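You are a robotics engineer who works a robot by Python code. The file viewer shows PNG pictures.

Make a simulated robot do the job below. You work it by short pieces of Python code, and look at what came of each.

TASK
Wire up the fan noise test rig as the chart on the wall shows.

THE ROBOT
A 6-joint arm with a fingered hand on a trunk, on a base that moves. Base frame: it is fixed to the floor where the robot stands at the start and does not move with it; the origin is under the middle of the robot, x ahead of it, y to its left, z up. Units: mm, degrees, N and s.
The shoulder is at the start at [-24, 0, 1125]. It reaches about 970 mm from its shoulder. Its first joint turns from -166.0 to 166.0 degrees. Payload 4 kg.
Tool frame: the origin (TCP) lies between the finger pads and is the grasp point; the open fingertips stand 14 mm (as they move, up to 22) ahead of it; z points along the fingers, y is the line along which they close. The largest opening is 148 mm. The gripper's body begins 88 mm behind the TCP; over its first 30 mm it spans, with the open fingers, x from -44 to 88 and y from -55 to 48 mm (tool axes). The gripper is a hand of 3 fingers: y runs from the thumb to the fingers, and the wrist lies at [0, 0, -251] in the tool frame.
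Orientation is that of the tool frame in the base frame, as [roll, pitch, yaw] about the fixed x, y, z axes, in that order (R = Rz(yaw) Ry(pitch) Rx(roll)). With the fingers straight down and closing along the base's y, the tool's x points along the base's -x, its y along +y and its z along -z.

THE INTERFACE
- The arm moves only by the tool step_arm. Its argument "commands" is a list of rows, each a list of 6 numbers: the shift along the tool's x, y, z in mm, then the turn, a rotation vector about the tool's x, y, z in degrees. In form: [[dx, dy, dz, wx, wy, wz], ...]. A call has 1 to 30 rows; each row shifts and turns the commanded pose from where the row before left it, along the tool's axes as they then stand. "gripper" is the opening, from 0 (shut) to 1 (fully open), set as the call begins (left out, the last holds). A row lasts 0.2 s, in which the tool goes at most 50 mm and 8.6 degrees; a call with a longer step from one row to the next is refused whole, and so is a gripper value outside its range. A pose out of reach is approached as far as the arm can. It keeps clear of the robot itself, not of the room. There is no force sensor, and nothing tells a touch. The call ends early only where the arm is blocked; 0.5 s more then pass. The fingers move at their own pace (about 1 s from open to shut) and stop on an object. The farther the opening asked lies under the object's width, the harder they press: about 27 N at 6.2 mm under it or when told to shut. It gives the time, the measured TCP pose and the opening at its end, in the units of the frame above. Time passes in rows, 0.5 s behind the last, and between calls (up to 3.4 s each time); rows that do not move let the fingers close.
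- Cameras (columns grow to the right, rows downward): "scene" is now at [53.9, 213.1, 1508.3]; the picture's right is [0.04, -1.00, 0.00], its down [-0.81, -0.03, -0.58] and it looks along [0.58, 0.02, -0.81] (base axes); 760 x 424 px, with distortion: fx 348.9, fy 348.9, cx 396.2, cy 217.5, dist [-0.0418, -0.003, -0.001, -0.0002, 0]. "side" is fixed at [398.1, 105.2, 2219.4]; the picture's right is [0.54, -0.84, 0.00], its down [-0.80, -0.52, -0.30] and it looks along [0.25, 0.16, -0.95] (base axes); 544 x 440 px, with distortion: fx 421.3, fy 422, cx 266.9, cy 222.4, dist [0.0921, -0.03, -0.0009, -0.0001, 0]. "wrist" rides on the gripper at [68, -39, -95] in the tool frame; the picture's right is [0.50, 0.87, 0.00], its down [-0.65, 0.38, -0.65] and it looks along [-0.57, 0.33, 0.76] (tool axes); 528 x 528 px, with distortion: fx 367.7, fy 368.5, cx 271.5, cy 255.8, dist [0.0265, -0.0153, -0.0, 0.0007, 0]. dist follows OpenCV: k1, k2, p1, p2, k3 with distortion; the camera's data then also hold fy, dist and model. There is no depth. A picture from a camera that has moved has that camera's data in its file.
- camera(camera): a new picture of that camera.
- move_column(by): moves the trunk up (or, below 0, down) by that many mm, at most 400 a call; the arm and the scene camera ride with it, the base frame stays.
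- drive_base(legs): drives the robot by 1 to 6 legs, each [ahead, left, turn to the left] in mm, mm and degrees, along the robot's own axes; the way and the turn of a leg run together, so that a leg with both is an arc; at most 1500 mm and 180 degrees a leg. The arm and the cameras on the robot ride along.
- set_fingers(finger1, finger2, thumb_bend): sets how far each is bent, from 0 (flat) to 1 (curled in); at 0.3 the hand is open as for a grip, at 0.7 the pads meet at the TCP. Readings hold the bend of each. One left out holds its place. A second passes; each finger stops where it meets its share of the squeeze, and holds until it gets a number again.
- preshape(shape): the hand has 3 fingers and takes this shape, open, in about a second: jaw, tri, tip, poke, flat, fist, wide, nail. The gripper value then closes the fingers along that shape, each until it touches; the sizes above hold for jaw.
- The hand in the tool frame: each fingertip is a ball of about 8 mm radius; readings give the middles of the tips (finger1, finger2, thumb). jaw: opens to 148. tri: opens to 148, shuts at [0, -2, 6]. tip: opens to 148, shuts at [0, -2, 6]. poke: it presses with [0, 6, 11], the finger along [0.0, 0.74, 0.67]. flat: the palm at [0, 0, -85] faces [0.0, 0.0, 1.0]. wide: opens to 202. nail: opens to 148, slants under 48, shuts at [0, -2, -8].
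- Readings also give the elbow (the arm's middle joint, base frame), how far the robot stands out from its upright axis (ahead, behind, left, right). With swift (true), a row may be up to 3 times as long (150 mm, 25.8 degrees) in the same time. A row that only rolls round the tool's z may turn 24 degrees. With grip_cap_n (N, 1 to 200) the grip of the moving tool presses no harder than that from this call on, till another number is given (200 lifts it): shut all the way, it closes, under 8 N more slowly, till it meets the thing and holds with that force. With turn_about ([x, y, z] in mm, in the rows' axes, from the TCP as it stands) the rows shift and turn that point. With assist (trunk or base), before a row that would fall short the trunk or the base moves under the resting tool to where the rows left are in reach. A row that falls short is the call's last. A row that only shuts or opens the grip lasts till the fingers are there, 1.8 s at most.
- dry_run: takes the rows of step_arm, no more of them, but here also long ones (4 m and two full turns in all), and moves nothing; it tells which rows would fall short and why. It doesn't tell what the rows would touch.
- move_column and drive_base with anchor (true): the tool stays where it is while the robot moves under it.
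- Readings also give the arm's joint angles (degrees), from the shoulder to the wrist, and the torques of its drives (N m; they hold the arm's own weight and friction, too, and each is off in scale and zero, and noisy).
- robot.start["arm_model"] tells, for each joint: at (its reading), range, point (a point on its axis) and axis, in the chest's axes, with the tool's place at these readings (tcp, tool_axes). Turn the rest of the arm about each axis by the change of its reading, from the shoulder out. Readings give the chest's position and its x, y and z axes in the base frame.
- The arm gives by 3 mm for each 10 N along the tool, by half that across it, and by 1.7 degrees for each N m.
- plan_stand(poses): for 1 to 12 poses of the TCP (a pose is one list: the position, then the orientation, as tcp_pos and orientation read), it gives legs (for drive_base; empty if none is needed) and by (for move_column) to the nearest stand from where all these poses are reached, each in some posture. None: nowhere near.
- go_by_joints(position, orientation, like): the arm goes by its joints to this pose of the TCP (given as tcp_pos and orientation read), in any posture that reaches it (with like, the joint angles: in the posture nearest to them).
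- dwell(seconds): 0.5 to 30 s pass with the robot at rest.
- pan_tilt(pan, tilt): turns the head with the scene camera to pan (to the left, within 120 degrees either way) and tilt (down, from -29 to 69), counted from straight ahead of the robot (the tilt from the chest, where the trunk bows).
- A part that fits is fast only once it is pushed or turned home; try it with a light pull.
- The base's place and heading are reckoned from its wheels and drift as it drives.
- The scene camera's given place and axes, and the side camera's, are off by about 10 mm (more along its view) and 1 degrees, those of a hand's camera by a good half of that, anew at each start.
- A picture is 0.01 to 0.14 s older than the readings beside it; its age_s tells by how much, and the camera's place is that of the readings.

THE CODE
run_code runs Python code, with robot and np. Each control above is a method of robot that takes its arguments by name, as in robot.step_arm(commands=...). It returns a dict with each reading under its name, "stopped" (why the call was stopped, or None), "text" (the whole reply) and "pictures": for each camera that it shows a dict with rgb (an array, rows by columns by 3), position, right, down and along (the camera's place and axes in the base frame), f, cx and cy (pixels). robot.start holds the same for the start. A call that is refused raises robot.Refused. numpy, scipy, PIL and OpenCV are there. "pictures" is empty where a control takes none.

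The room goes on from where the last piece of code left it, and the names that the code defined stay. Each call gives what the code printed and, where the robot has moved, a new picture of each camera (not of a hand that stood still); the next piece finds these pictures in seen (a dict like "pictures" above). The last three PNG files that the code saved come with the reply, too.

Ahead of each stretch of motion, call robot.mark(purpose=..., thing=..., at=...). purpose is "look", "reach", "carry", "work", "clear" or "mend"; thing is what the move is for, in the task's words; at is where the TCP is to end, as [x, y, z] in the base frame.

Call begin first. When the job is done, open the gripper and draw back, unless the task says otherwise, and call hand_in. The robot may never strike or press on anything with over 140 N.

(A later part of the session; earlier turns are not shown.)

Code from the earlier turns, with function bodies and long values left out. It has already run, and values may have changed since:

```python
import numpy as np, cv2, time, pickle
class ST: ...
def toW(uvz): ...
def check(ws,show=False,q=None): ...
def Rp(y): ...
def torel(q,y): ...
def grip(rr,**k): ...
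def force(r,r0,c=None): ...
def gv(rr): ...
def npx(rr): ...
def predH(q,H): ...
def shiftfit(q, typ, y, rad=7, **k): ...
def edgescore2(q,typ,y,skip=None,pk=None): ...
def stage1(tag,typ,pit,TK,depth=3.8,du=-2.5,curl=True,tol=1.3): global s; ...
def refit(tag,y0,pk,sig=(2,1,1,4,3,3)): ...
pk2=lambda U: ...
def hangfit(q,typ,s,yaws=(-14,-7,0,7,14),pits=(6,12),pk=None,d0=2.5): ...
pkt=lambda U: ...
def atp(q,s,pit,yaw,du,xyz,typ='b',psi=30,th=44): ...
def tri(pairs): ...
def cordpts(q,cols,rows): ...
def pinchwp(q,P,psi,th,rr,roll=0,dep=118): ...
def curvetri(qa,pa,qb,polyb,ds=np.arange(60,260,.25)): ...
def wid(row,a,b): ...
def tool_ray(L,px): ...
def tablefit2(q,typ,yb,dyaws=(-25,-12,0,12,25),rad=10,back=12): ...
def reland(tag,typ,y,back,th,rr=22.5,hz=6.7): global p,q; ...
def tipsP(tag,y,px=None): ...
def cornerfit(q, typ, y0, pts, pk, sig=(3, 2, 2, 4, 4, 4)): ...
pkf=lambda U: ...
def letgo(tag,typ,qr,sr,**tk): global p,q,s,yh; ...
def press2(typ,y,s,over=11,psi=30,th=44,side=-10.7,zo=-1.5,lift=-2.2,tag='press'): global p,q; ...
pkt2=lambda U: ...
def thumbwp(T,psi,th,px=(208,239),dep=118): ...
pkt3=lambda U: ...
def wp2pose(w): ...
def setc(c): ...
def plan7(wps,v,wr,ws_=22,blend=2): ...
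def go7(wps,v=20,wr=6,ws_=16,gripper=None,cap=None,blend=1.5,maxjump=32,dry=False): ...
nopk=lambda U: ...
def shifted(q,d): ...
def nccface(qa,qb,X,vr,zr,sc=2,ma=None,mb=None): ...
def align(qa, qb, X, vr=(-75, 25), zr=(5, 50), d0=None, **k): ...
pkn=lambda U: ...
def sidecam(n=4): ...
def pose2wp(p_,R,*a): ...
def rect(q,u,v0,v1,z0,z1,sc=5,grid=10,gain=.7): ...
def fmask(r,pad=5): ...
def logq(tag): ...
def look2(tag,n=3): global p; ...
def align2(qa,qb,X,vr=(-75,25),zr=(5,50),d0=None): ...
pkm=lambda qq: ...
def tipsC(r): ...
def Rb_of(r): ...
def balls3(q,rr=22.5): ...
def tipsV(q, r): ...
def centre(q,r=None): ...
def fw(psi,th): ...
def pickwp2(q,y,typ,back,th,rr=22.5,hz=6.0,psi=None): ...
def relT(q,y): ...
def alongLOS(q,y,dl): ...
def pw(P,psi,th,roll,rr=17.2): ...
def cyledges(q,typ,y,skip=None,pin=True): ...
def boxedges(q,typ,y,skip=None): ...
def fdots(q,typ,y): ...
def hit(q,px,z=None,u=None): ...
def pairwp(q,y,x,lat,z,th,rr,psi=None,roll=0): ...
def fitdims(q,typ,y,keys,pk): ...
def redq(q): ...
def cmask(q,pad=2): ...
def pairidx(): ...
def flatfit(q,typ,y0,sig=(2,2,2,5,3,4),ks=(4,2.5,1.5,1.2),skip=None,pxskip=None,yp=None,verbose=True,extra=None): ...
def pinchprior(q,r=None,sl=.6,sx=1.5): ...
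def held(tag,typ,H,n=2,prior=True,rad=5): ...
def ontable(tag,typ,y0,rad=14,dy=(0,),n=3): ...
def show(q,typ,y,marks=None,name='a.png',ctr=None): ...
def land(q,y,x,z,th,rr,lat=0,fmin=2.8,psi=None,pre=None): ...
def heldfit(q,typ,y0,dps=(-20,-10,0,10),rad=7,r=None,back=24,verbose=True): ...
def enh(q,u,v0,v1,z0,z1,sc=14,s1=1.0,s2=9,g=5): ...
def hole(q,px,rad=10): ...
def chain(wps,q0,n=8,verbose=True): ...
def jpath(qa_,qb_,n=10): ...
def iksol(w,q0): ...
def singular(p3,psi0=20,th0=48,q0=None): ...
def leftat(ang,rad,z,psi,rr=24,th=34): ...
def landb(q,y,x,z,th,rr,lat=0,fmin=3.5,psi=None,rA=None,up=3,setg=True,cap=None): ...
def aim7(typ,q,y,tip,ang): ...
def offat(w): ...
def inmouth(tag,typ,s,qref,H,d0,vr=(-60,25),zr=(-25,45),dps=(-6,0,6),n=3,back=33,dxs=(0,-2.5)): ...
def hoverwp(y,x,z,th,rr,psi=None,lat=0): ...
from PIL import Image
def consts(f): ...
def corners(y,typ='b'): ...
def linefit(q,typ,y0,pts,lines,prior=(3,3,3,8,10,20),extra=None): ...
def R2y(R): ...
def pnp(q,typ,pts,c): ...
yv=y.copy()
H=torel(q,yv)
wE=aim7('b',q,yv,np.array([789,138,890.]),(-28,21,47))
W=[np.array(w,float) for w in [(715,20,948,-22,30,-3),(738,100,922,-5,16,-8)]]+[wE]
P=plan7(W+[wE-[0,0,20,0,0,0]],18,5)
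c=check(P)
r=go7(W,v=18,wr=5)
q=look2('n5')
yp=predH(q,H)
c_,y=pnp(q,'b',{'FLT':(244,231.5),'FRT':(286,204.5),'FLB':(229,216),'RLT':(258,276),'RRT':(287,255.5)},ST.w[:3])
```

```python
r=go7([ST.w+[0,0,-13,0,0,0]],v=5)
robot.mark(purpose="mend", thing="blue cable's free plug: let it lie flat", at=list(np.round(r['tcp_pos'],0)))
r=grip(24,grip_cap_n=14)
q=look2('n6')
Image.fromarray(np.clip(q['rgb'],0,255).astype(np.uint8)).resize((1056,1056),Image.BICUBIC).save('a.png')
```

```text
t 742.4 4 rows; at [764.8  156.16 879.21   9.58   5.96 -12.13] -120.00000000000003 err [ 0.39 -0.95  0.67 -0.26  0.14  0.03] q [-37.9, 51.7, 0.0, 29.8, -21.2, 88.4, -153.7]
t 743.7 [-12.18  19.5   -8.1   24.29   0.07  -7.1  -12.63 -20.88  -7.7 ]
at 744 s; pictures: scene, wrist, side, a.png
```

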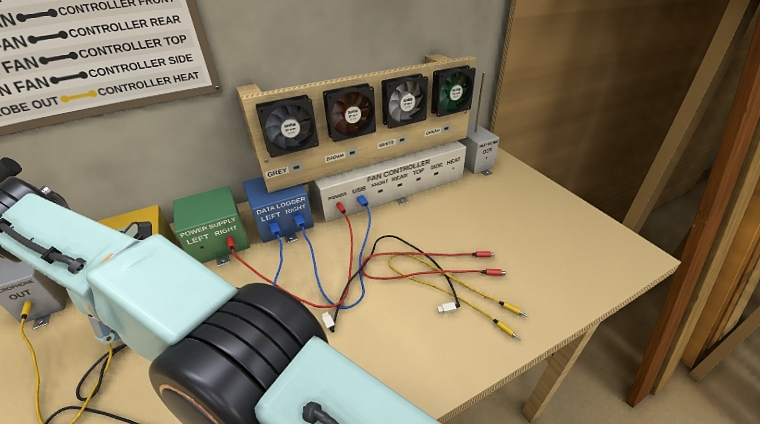

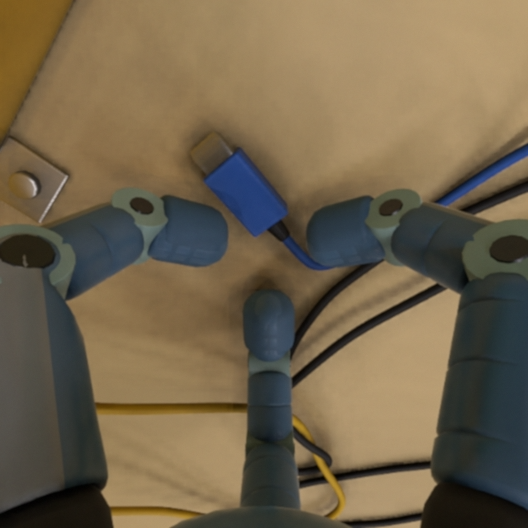

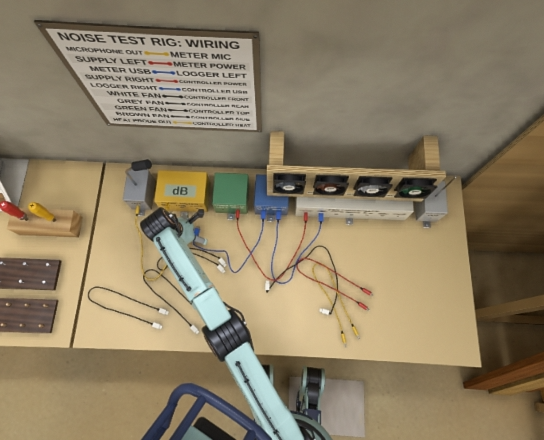

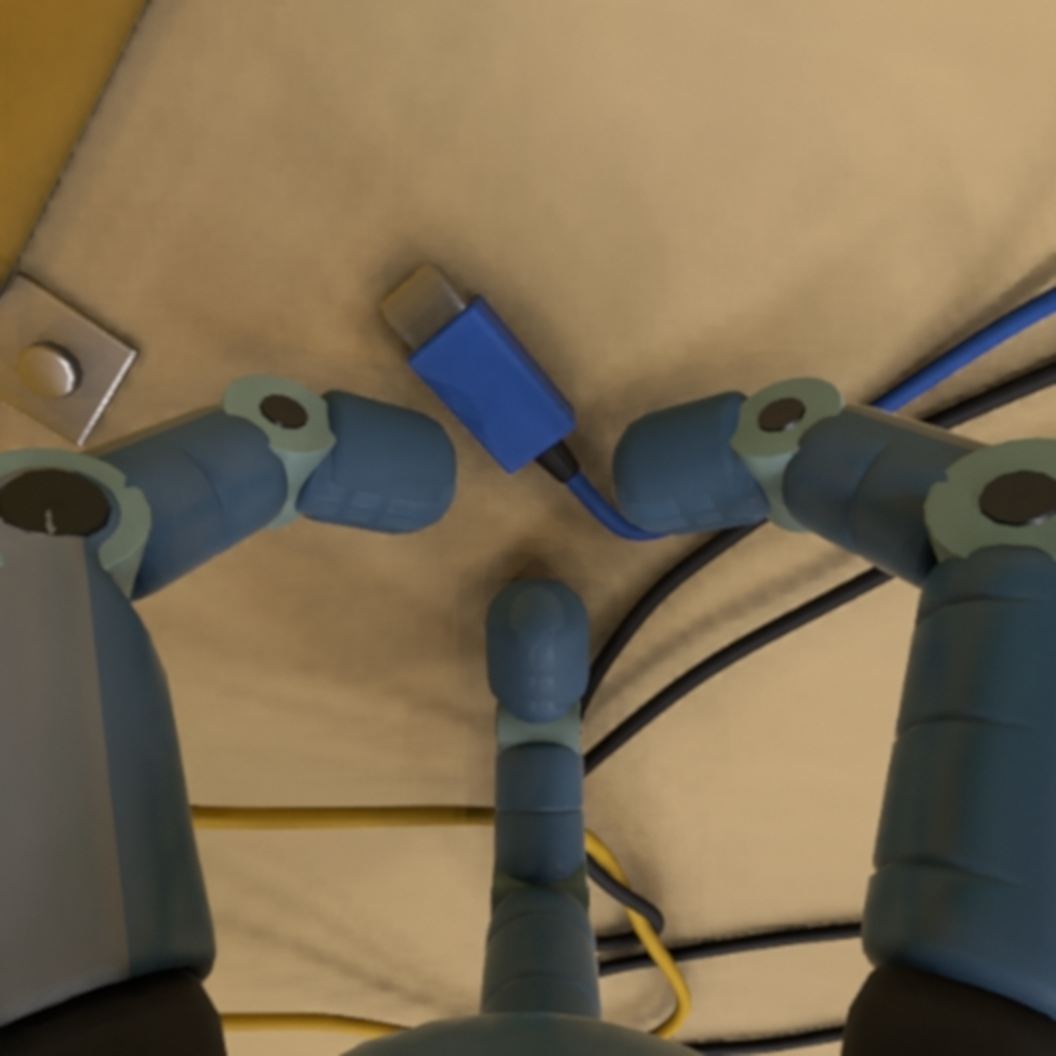

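```python
A=hit(q,(222,165),z=866); B=hit(q,(271,221),z=866); d=A-B; print(A,B,np.linalg.norm(d))
y0=np.r_[A[:2],862,np.degrees(np.arctan2(d[1],d[0])),0,0]
q,y=ontable('n7','b',y0,rad=8)
show(q,'b',y)
w=pairwp(q,y,-24.5,0,0,34,22.5); print(np.round(w,1))
P=plan7([w+[0,0,14,0,0,0],w],10,5); c=check(P); print(c[:2],np.round(c[2][-1]))
```

```text
[798.24 139.47 866.  ] [772.91 144.6  866.  ] 25.84589993207699
flat [798.16 141.06 858.8  -11.97   0.09  -4.5 ] +- [0.08 0.12 0.34 0.28 0.47 1.03] n 66 med 0.09
tips in plug frame [[-36.6, -17.3, 16.9], [-52.4, 20.2, 10.1], [-11.3, 14.1, 18.5]]
[781.8 145.8 870.5 -12.   34.    0. ]
(np.float64(2.4844885178596748e-12), np.float64(8.293432143951541)) [ -40.   34.    0.   73.  -46.   49. -106.]
at 744 s; pictures: a.png
```

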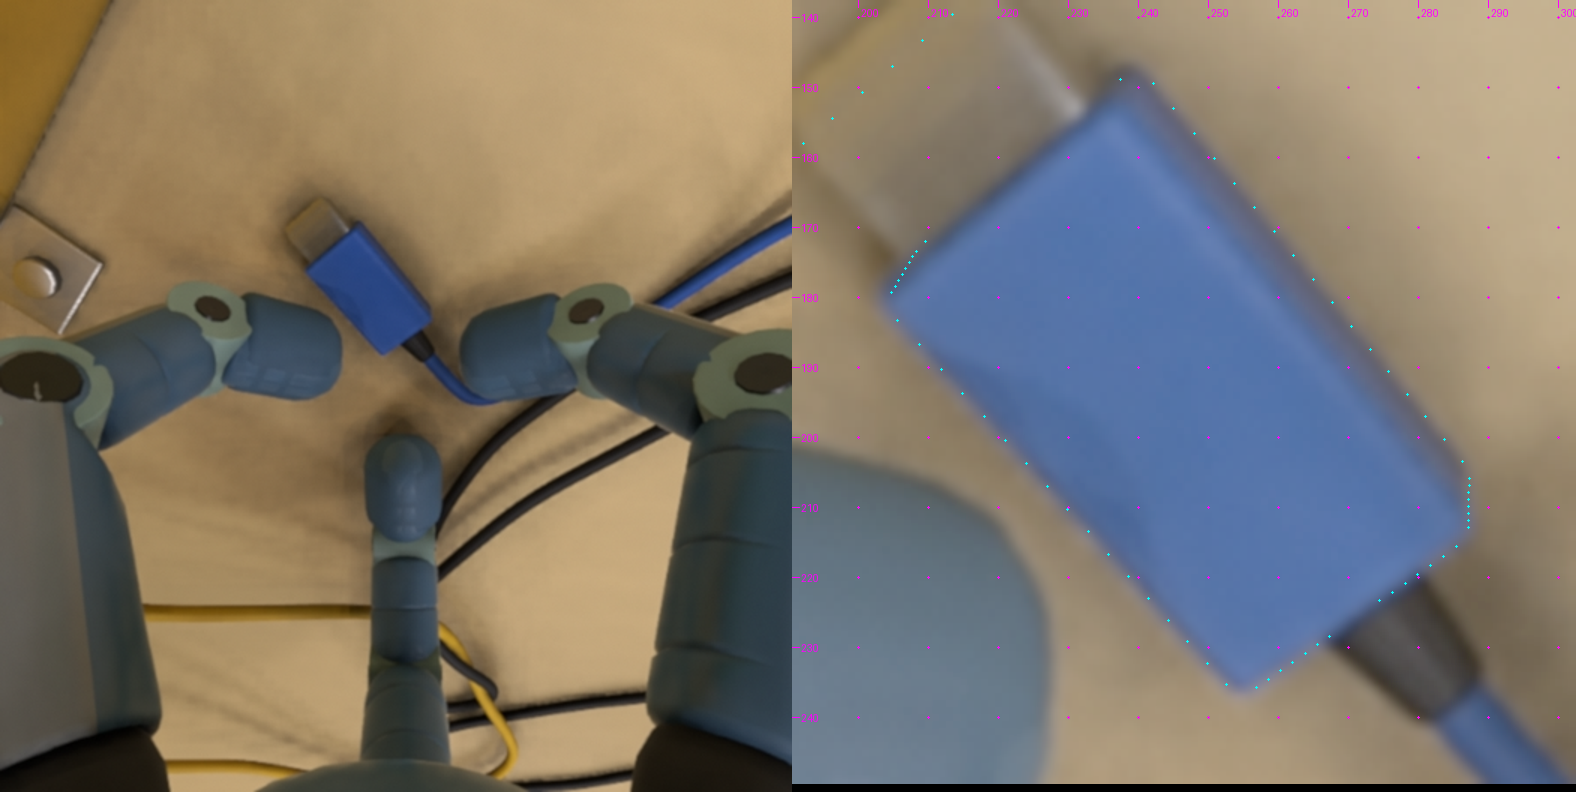

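```python
ST.thing="blue cable's free plug (for METER USB)"
robot.mark(purpose="reach", thing=ST.thing, at=list(np.round(toW(w[:3]),0)))
r=go7([(ST.w+w)/2+[0,0,12,0,0,0],w+[0,0,14,0,0,0]],v=10,wr=5,gripper=gv(22.5),cap=14)
rA=r
q,y=ontable('n8','b',y,rad=6)
show(q,'b',y)
```

```text
t 745.9 9 rows; at [781.78 145.76 884.52 -11.97  34.    -0.  ] -120.00000000000003 err [0.55 1.35 1.49 0.19 0.2  0.  ] q [-40.1, 32.4, 0.0, 72.4, -44.9, 49.7, -106.7]
flat [801.52 140.65 859.31 -11.93   0.18  -4.5 ] +- [0.15 0.27 0.44 0.45 0.46 0.94] n 44 med 0.04
tips in plug frame [[-23.9, -19.3, 11.3], [-24.7, 18.0, 14.9], [4.6, -1.8, 31.7]]
at 746 s; pictures: scene, wrist, side, a.png
```

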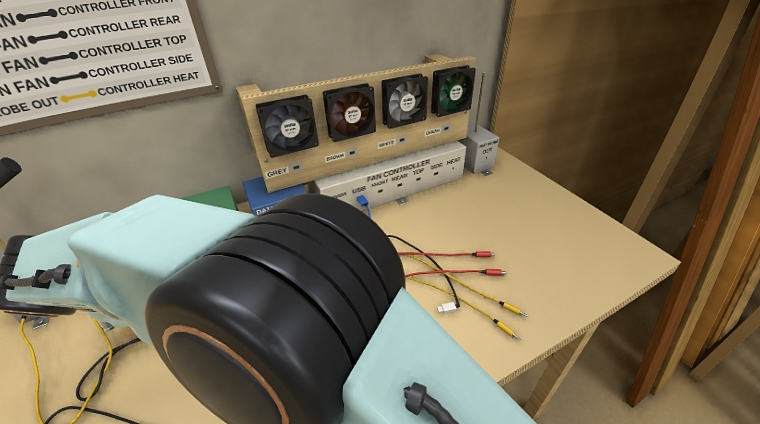

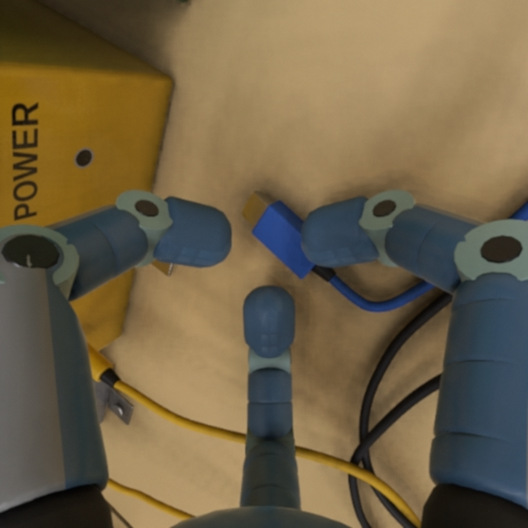

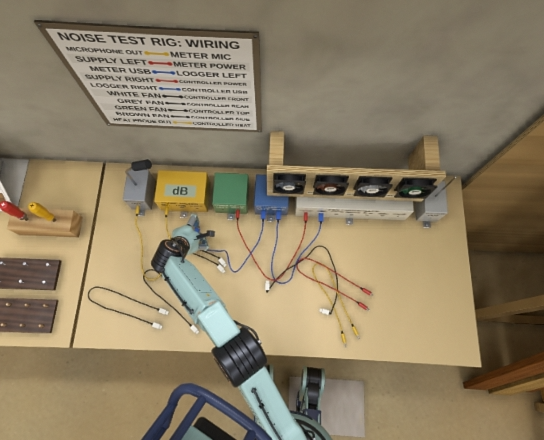

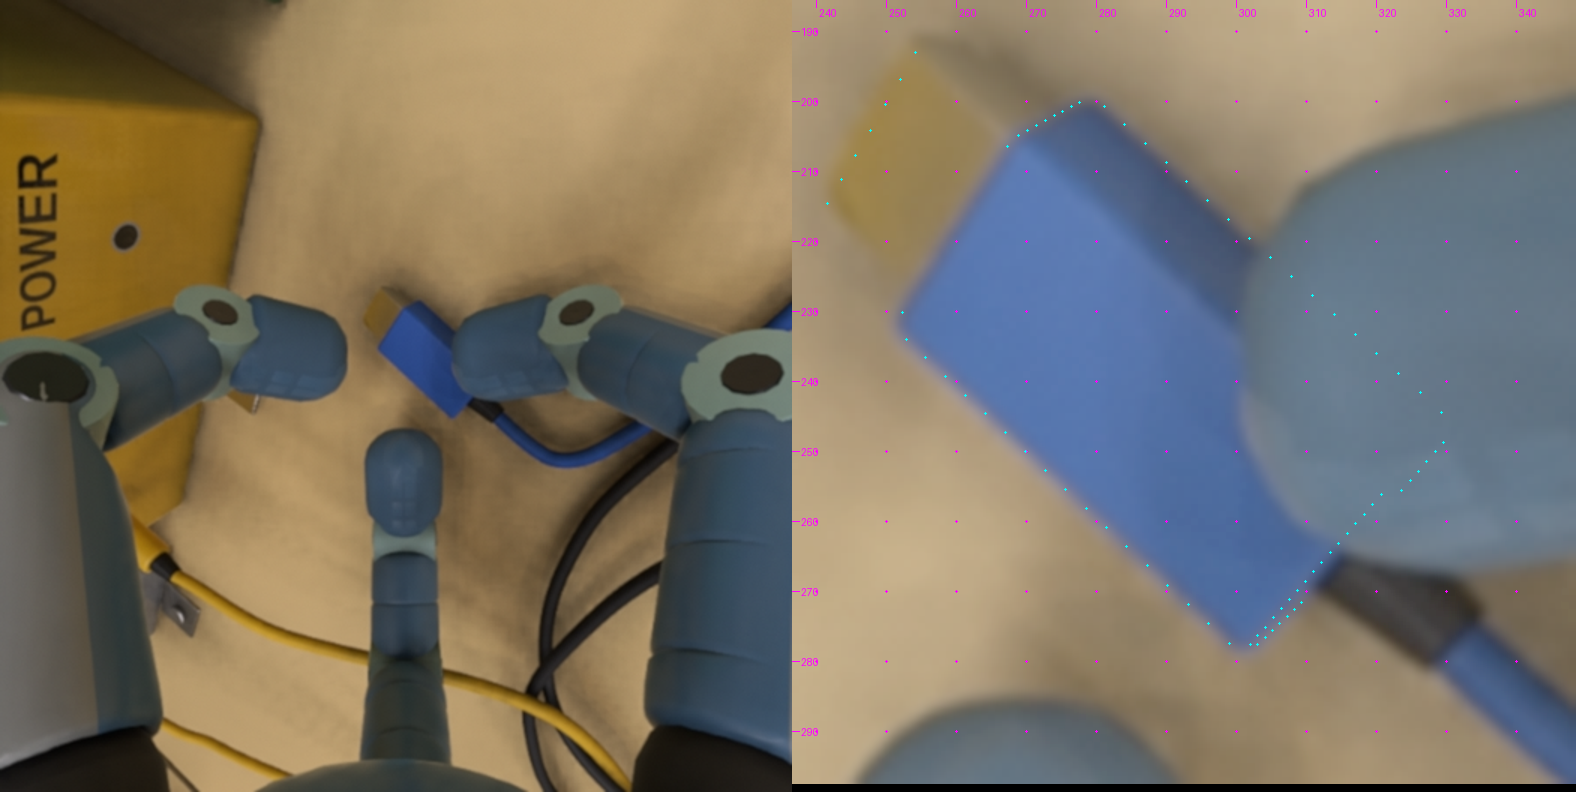

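```python
y[5]=0
out=landb(q,y,-24.5,0.3,34,22.5,cap=14,setg=False,rA=rA)
q1,y1=ontable('n9','b',y,rad=4)
show(q1,'b',y1)
```

```text
t 747.1 4 rows; at [782.04 145.27 872.1  -11.93  34.     0.  ] -120.00000000000003 err [-1.54  0.1   3.12  0.25  0.1   0.2 ] q [-39.8, 33.0, 0.0, 73.3, -45.6, 48.5, -105.6]
[ 0.46 -0.7  -3.25] [ 19.2  10.2  -9.5 -18.7  10.7  -8.5  -0.2 -23.7  -7.3]
t 747.8 2 rows; at [782.04 145.27 870.5  -11.93  34.     0.  ] -120.00000000000003 err [-1.19 -0.1   4.72  0.15  0.1   0.2 ] q [-39.8, 33.0, 0.0, 73.2, -45.5, 48.5, -105.8]
[ 0.07 -0.89 -5.4 ]
flat [801.11 140.76 859.59 -12.07   0.08  -0.52] +- [0.13 0.25 0.36 0.51 0.42 0.97] n 51 med 0.06
tips in plug frame [[-25.8, -19.6, 3.6], [-25.3, 18.1, 3.0], [4.0, -0.5, 21.1]]
at 748 s; pictures: scene, wrist, side, a.png
```

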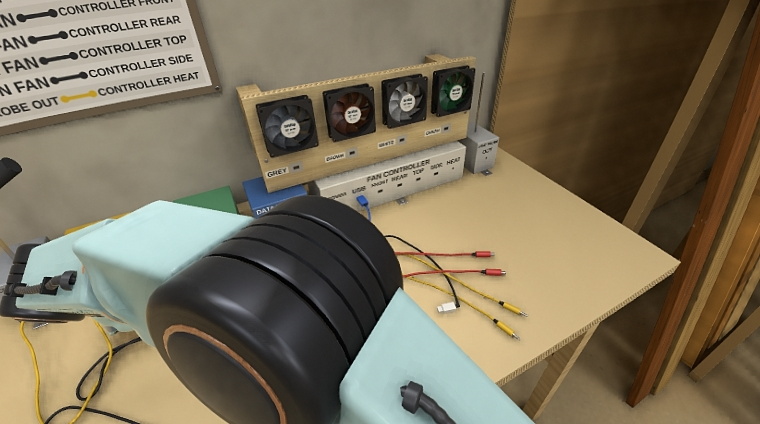

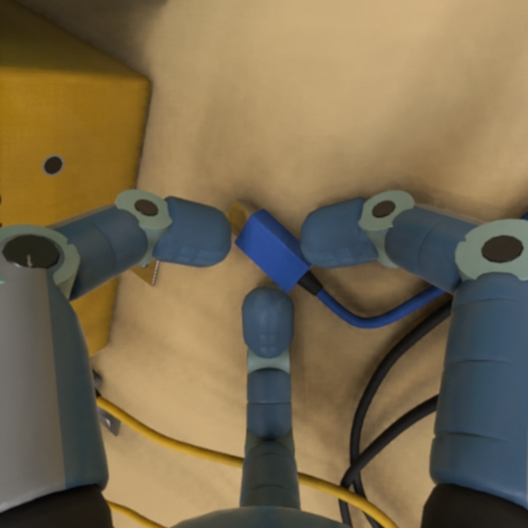

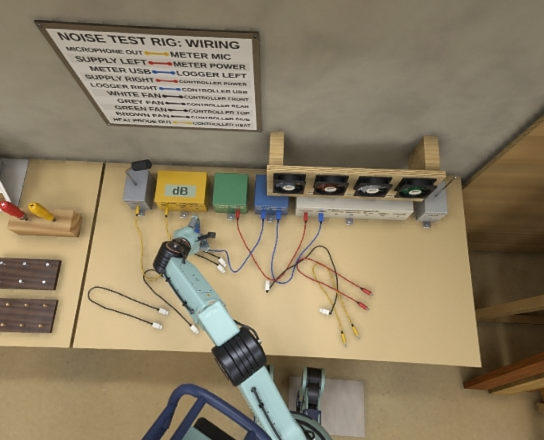

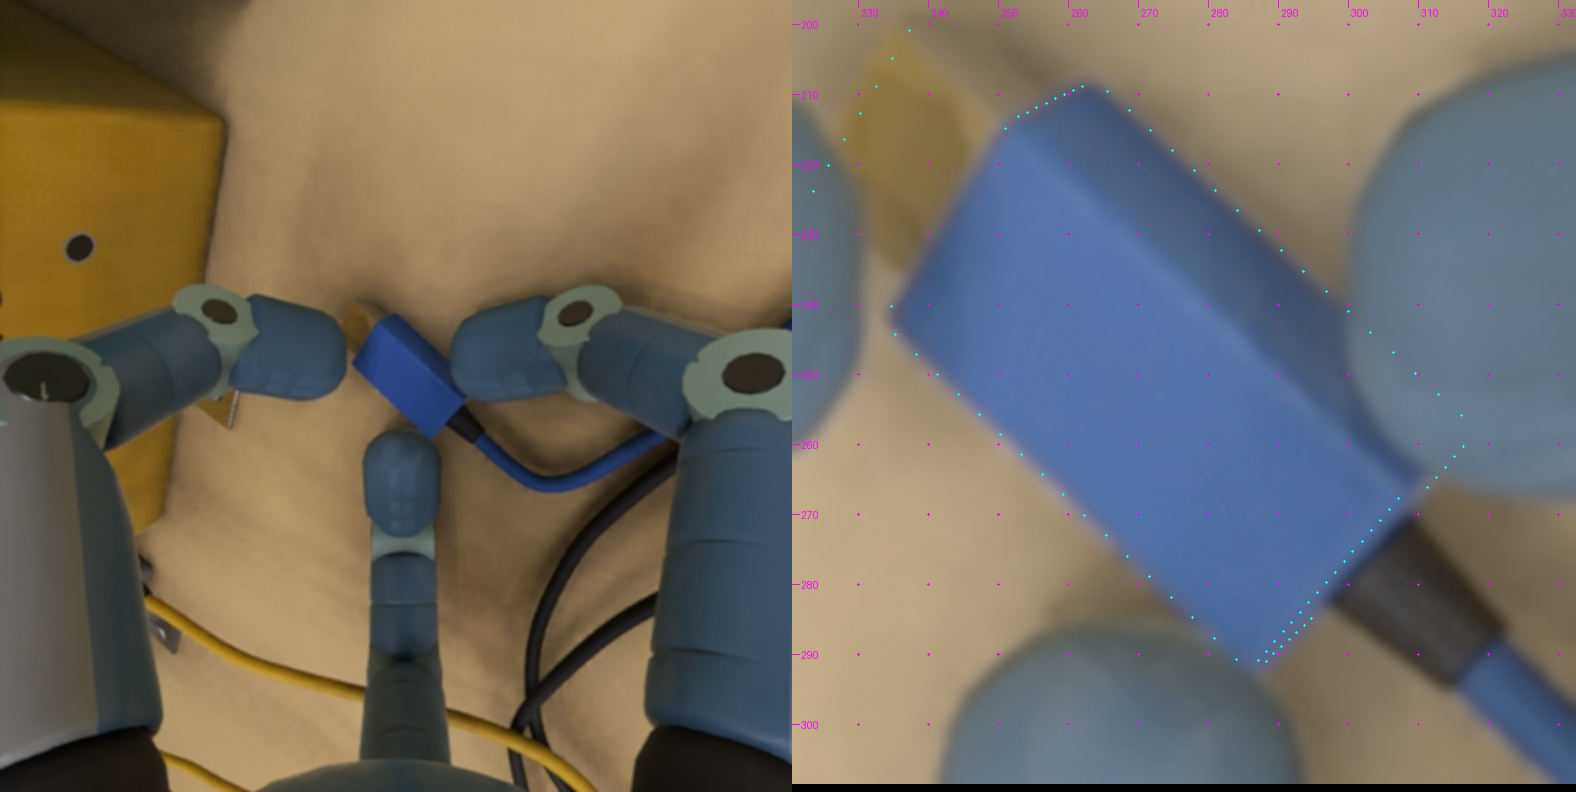

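```python
r=go7([ST.w+[2.4,-0.5,0.3,0,0,0]],v=3)
r=robot.set_fingers(finger1=.82,finger2=.82); ST.r=r
print(r['fingertips'],r['bend'],force(r,rA)[0])
q2=look2('n10')
y2=shiftfit(q2,'b',y1,rad=4,sig=(3,3,3,6,6,4),verbose=True); relT(q2,y2)
show(q2,'b',y2)
```

```text
t 748.7 2 rows; at [784.44 144.77 870.8  -11.93  34.     0.  ] -120.00000000000003 err [-1.97 -0.21  4.43  0.05  0.    0.2 ] q [-39.7, 33.3, 0.0, 72.6, -45.2, 48.7, -106.2]
[[16.6, 7.1, -7.3], [-15.7, 8.5, -6.9], [-0.2, -23.7, -7.3]] [0.7, 0.7, 0.55] [ 2.3  -0.56 -6.02]
flat [801.83 141.7  861.26 -10.51   0.27  -2.62] +- [0.1  0.25 0.38 0.51 0.71 1.9 ] n 61 med 0.06
tips in plug frame [[-19.8, -17.2, 2.0], [-20.1, 15.1, 2.4], [6.2, -1.8, 19.9]]
at 750 s; pictures: scene, wrist, side, a.png
```

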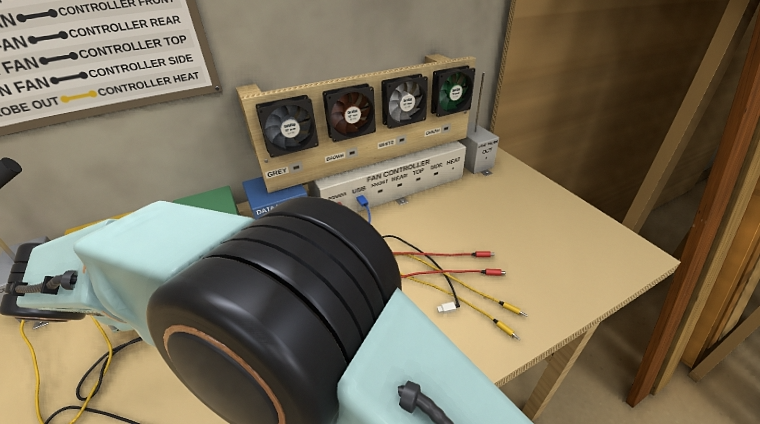

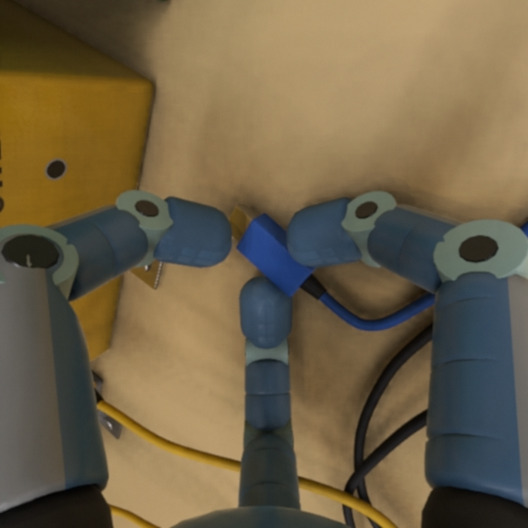

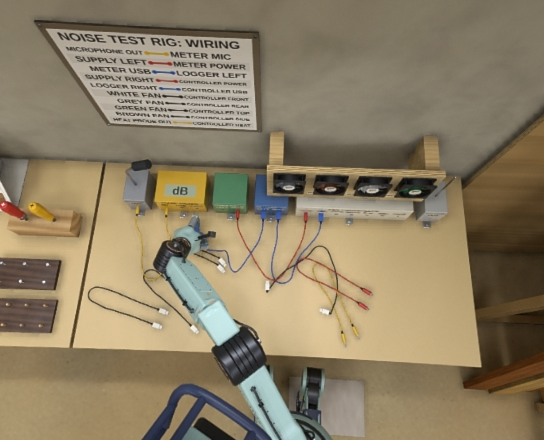

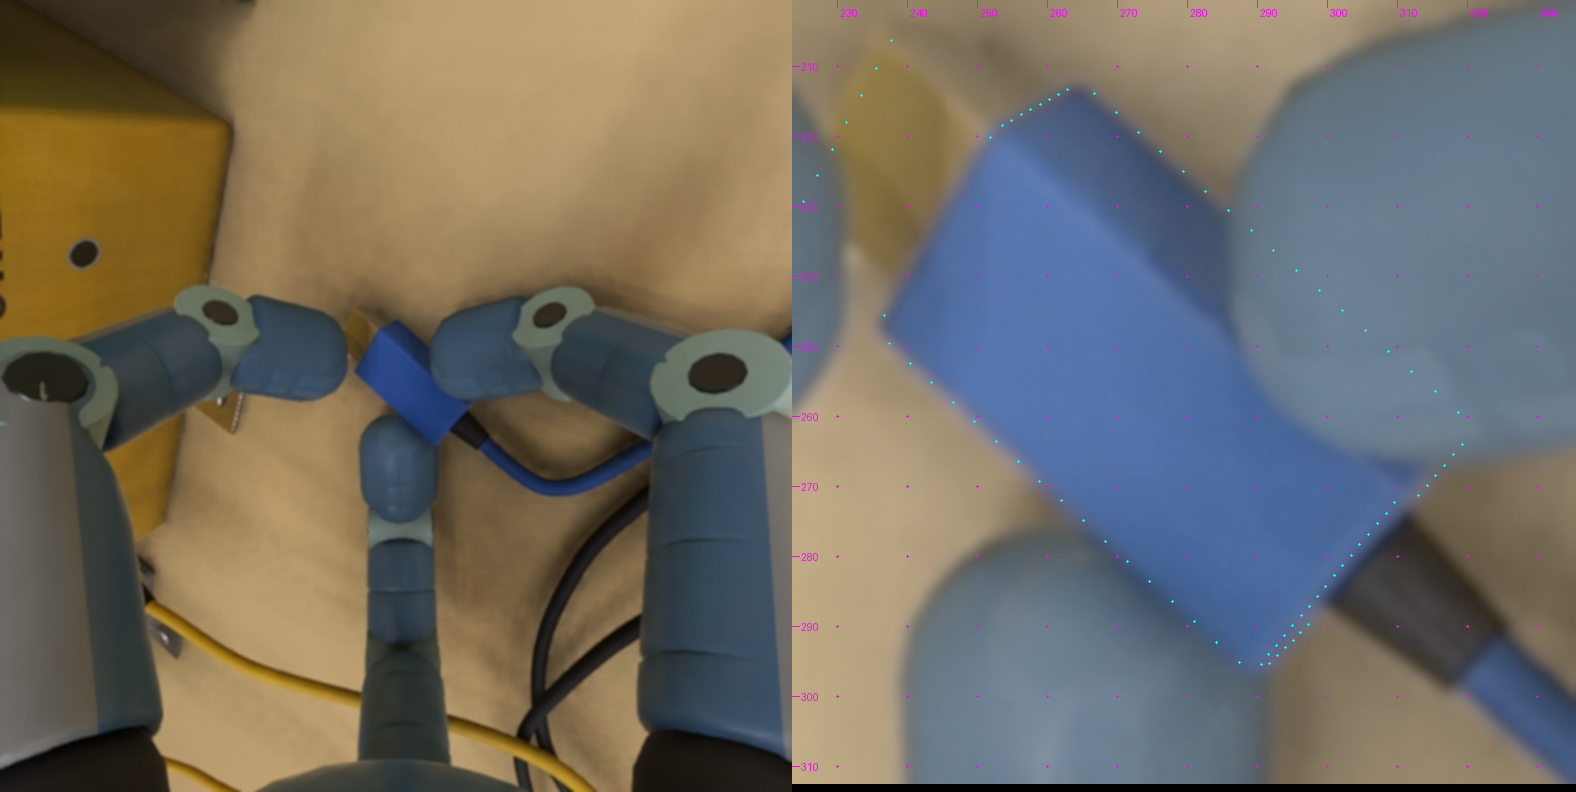

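```python
H=torel(q2,y2)
robot.mark(purpose="carry", thing="blue cable's free plug to METER USB", at=list(np.round(toW(np.array([838,194,900.])),0)))
w0=ST.w.copy()
r=go7([w0+[0,0,5,0,0,0]],v=1.0,blend=0.5); print(r['fingertips'])
r=go7([w0+[0,0,10,0,0,0],w0+[-4,4,36,1,4,0]],v=4); print(r['fingertips'],r['bend'])
q,y=held('n11','b',H)
show(q,'b',y)
```

```text
t 751.3 6 rows; at [784.44 144.77 875.8  -11.93  34.     0.  ] -120.00000000000003 err [-0.54  0.67 -0.49  0.25  0.2   0.1 ] q [-39.7, 33.2, 0.0, 72.5, -45.4, 48.8, -106.2]
[[13.7, 4.2, -2.1], [-15.2, 6.7, -3.4], [-0.2, -23.7, -7.3]]
t 753.4 9 rows; at [780.44 148.77 906.8  -10.93  38.     0.  ] -120.00000000000003 err [-0.68  0.66  0.39  0.15  0.1  -0.1 ] q [-41.5, 30.4, 0.0, 74.3, -50.2, 49.5, -103.4]
[[13.8, 5.0, -1.7], [-14.5, 6.7, -2.8], [-0.2, -23.7, -7.3]] [0.7, 0.7, 0.55]
flat [803.45 146.5  894.2   -6.6    6.08  -5.25] +- [0.38 0.53 0.86 1.12 1.68 2.19] n 27 med 0.04
tips in plug frame [[-20.2, -14.7, 1.2], [-20.2, 13.5, 3.6], [2.1, -4.0, 22.1]]
at 753 s; pictures: scene, wrist, side, a.png
```

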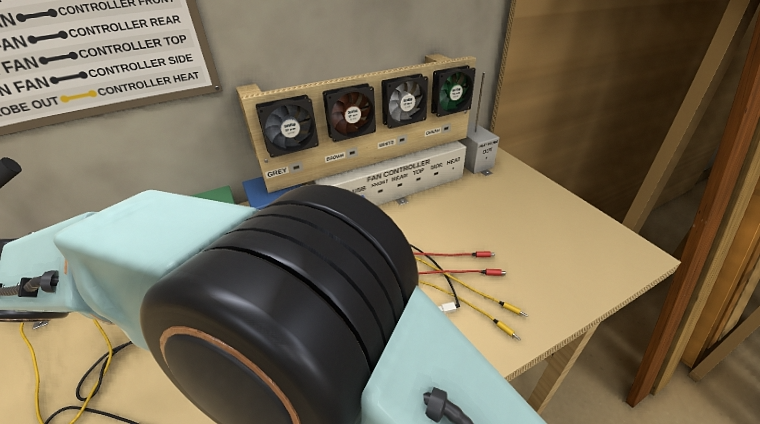

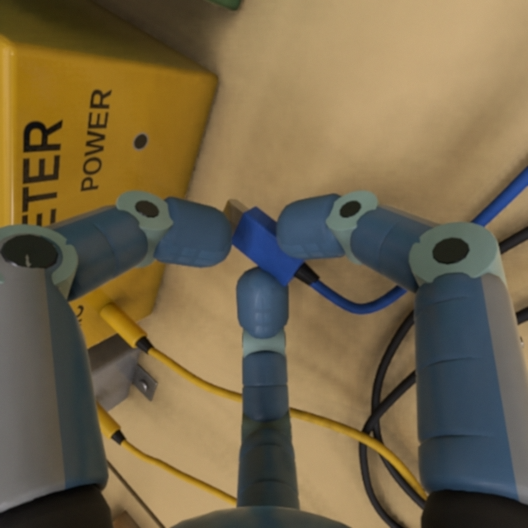

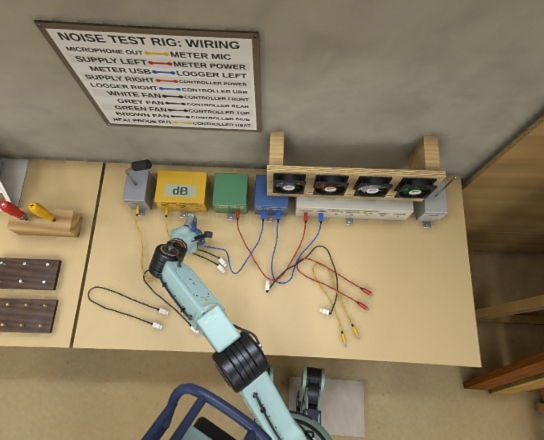

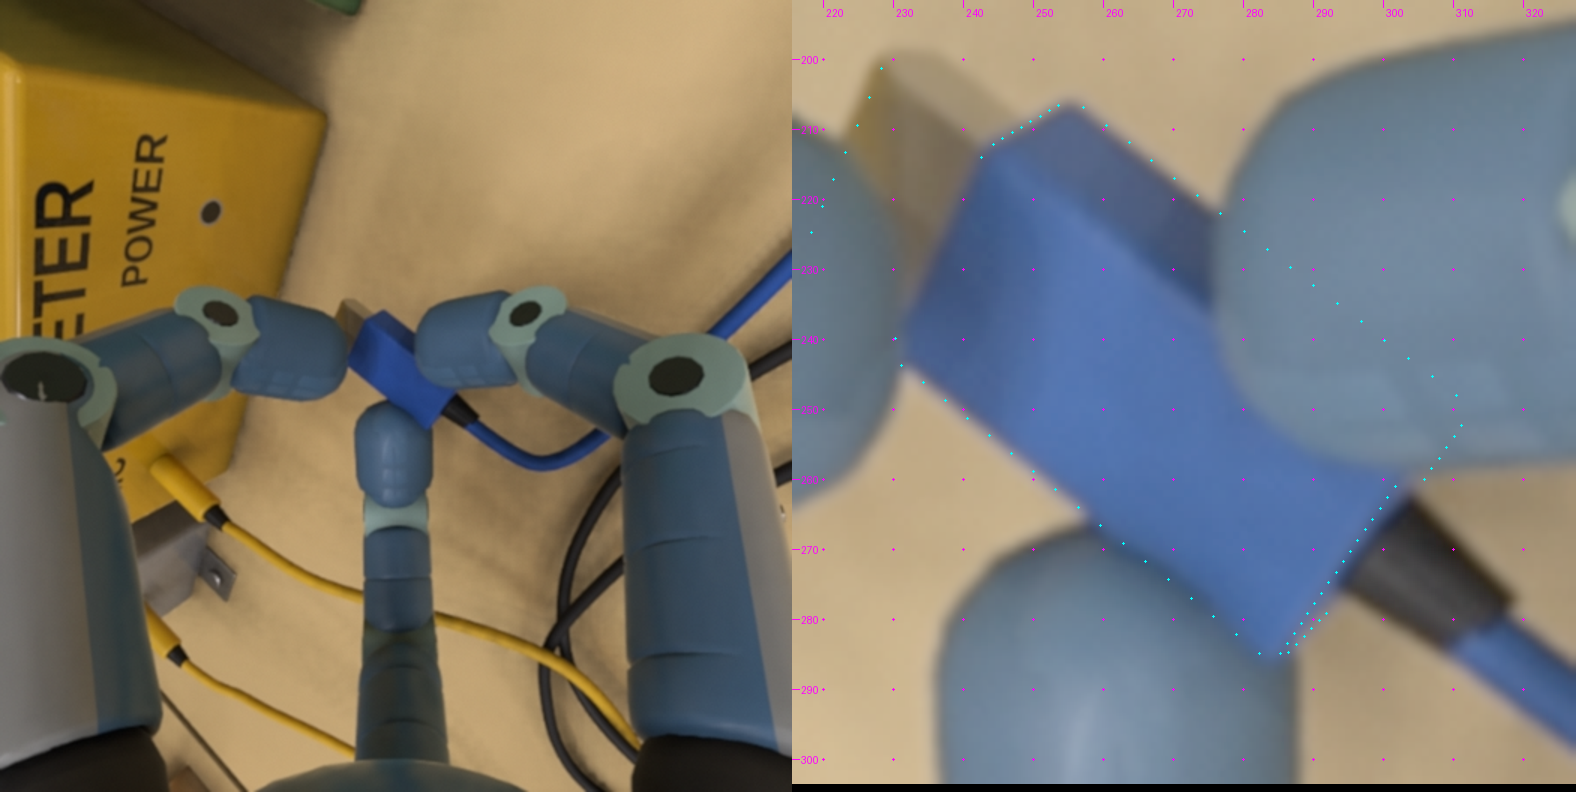

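```python
r=robot.set_fingers(thumb_bend=.68); ST.r=r
print(r['fingertips'],r['bend'])
q=look2('n12')
y3=heldfit(q,'b',y,dps=(-10,-20,-30,-40,-50),rad=6,back=20)
y3=y3[0] if isinstance(y3,tuple) else y3
show(q,'b',y3)
```

```text
[[12.7, 3.2, -0.9], [-14.3, 3.6, -1.3], [0.7, -8.9, -2.3]] [0.7, 0.69, 0.65]
flat [805.4  144.52 893.37 -10.44   1.81  -6.08] +- [0.56 0.72 1.31 1.68 2.29 2.54] n 17 med 0.08
score 45.0 [[-19.4, -13.7, 0.7], [-19.8, 13.2, 3.6], [-10.4, -2.7, 10.2]] th_eff 36.2
at 754 s; pictures: scene, wrist, side, a.png
```

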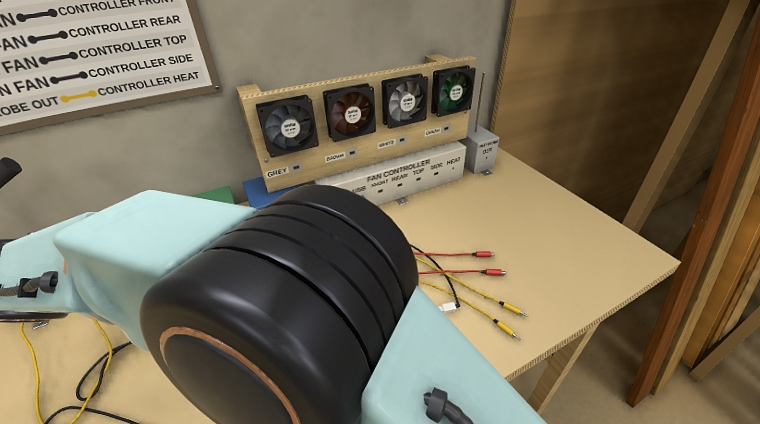

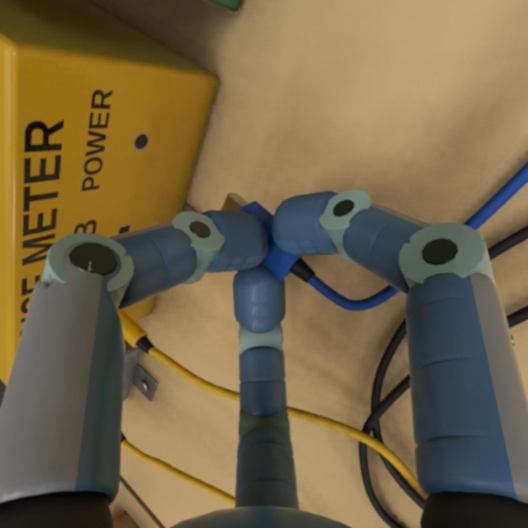

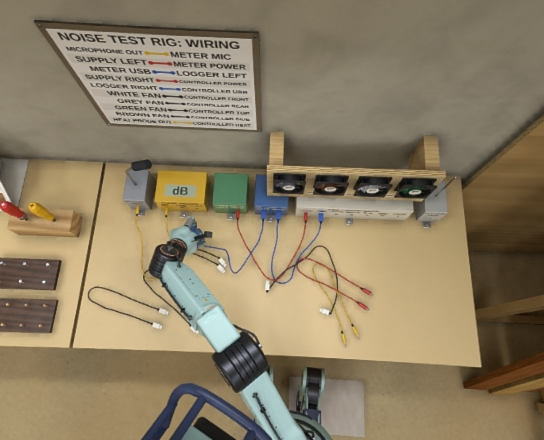

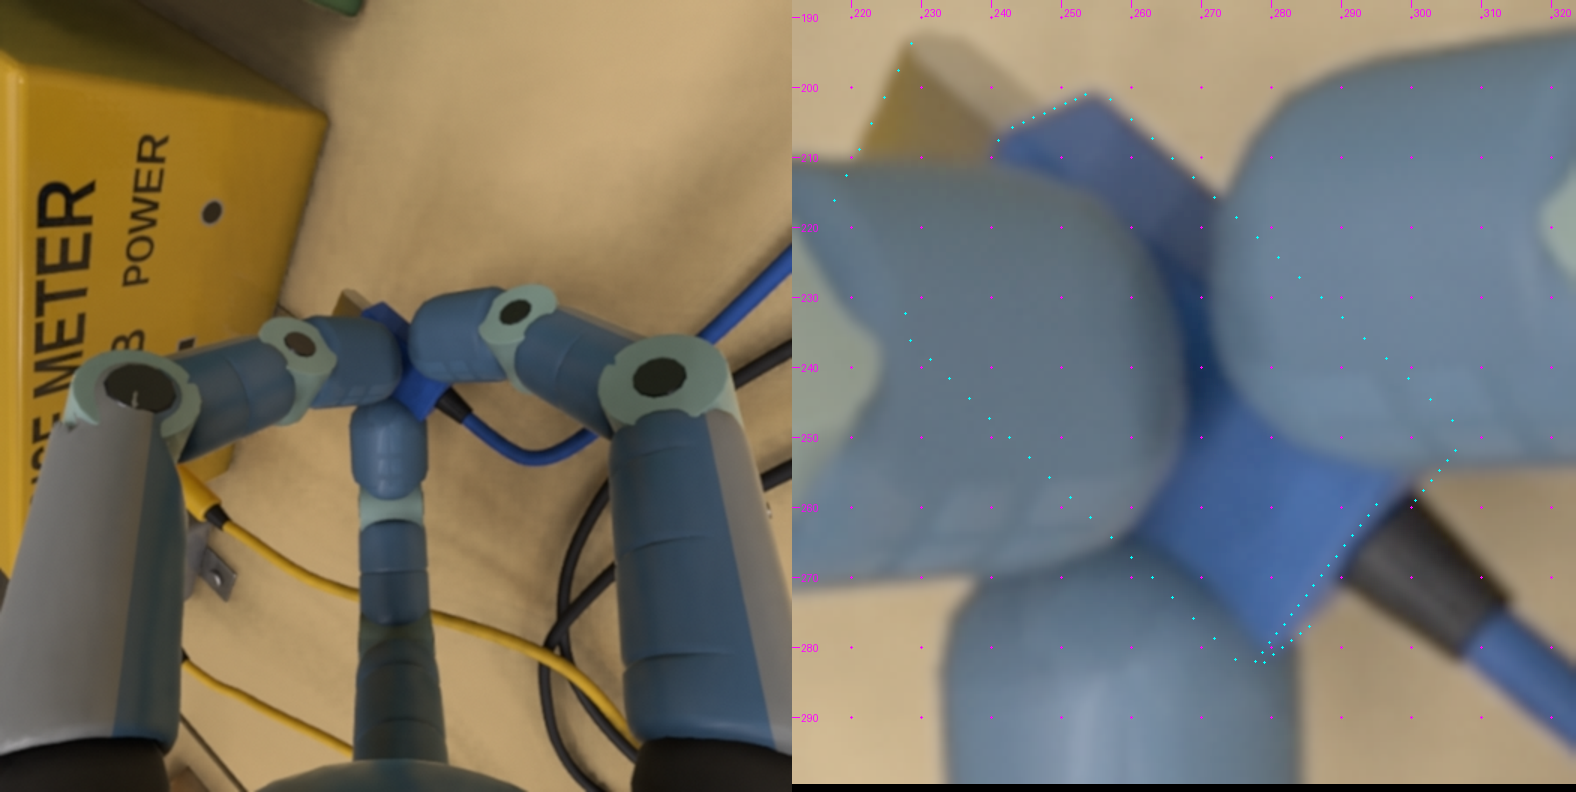

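```python
r=robot.set_fingers(thumb_bend=.61); ST.r=r
print(r['fingertips'],r['bend'])
q=look2('n13')
y4=heldfit(q,'b',y3,dps=(0,-10,-20,-30),rad=6,back=20)
y4=y4[0] if isinstance(y4,tuple) else y4
show(q,'b',y4)
```

```text
[[12.5, 0.4, 1.3], [-14.7, 3.1, 1.0], [0.3, -25.4, 6.4]] [0.7, 0.69, 0.61]
flat [808.67 145.13 889.38  -7.36  -3.31 -10.7 ] +- [0.41 0.47 0.78 1.43 1.92 1.53] n 31 med 0.16
score 38.8 [[-20.0, -14.0, 1.8], [-20.6, 13.1, 5.4], [3.4, -5.9, 16.8]] th_eff 41.3
at 756 s; pictures: scene, wrist, side, a.png
```

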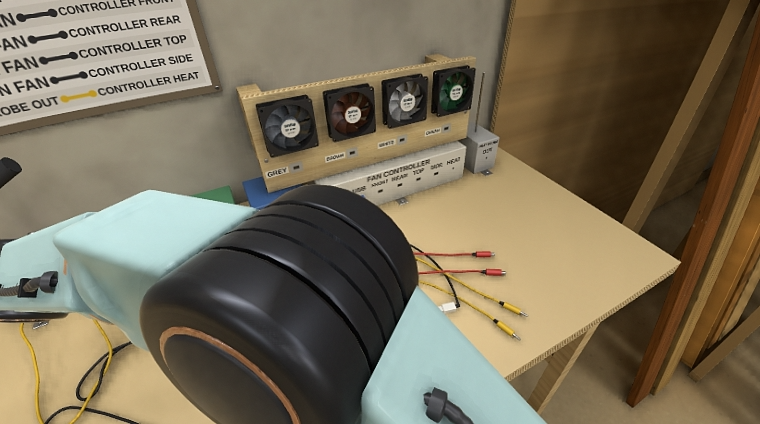

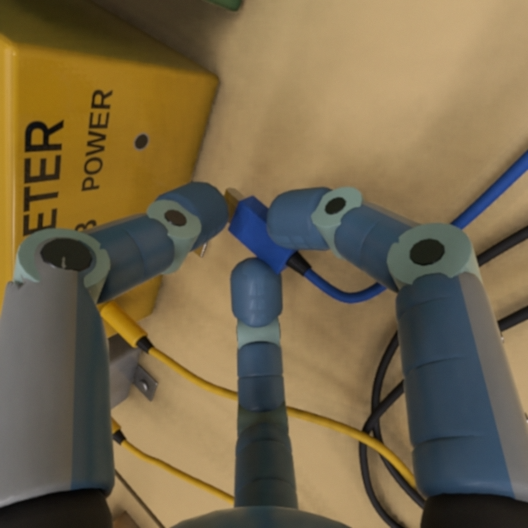

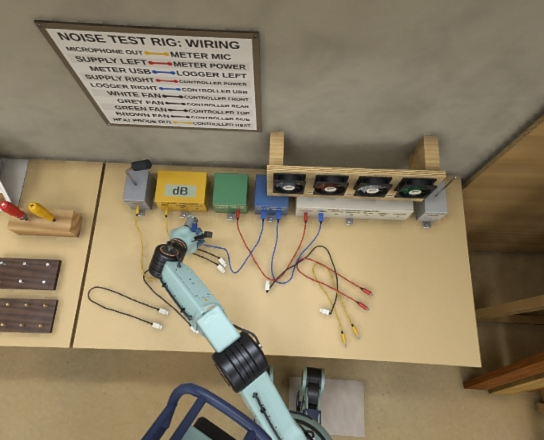

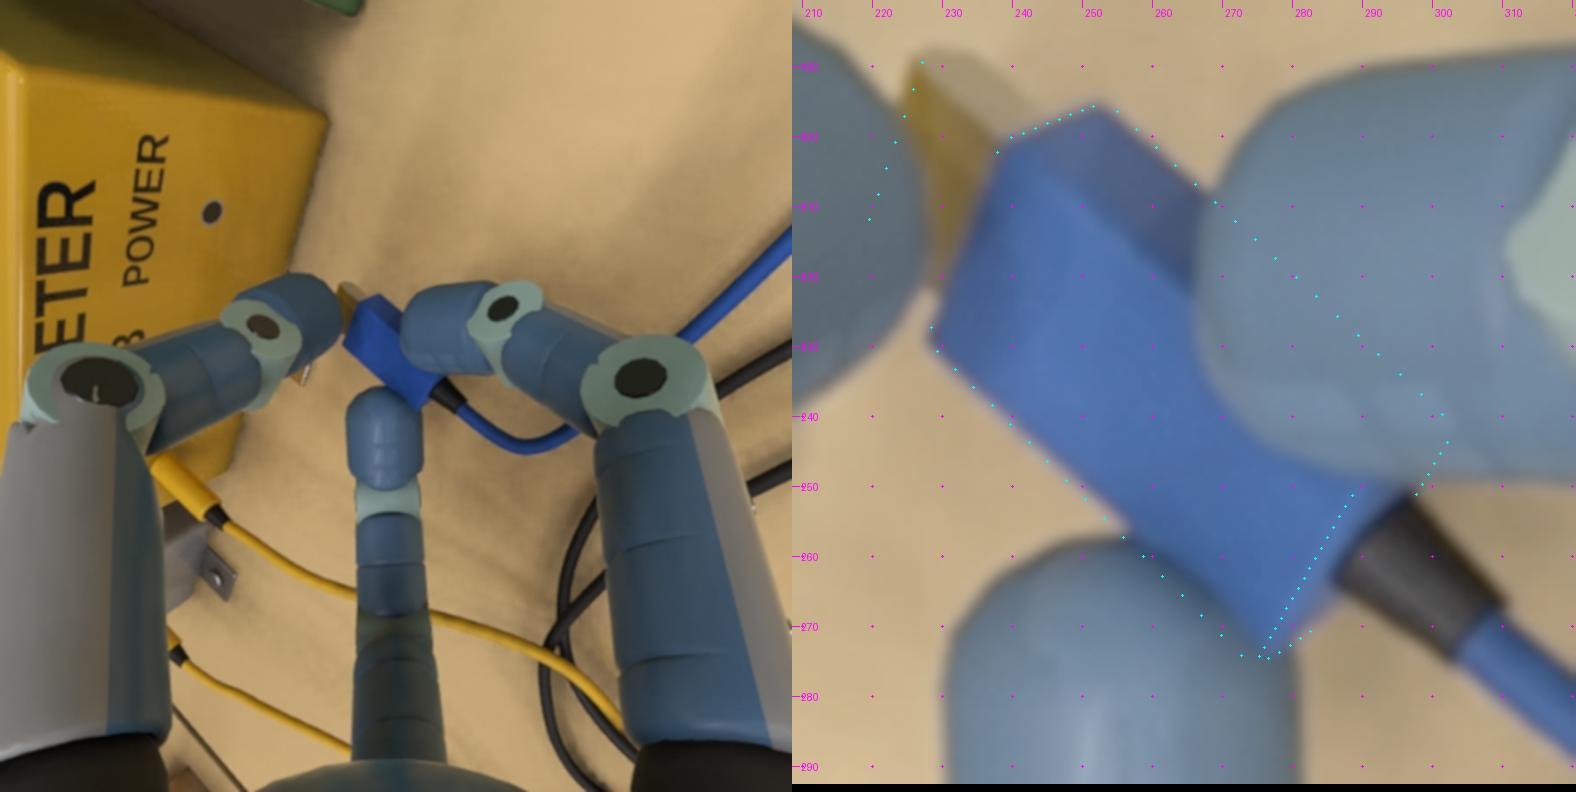

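```python
r=robot.set_fingers(thumb_bend=.69); ST.r=r
print(r['fingertips'],r['bend'])
q=look2('n14')
y5=heldfit(q,'b',y4,dps=(0,-10,-20,-30),rad=6,back=20)
y5=y5[0] if isinstance(y5,tuple) else y5
show(q,'b',y5)
```

```text
[[9.1, -2.1, 2.3], [-11.2, 0.1, 2.0], [0.6, -12.4, 6.7]] [0.72, 0.71, 0.68]
flat [806.68 145.41 889.79  -8.86 -41.15 -10.49] +- [0.64 0.87 1.58 3.94 4.18 2.71] n 8 med 0.22
score 21.4 [[-14.9, -9.5, -7.1], [-15.1, 10.8, -5.1], [-8.4, -3.3, 3.7]] th_eff 79.2
at 756 s; pictures: scene, wrist, side, a.png
```

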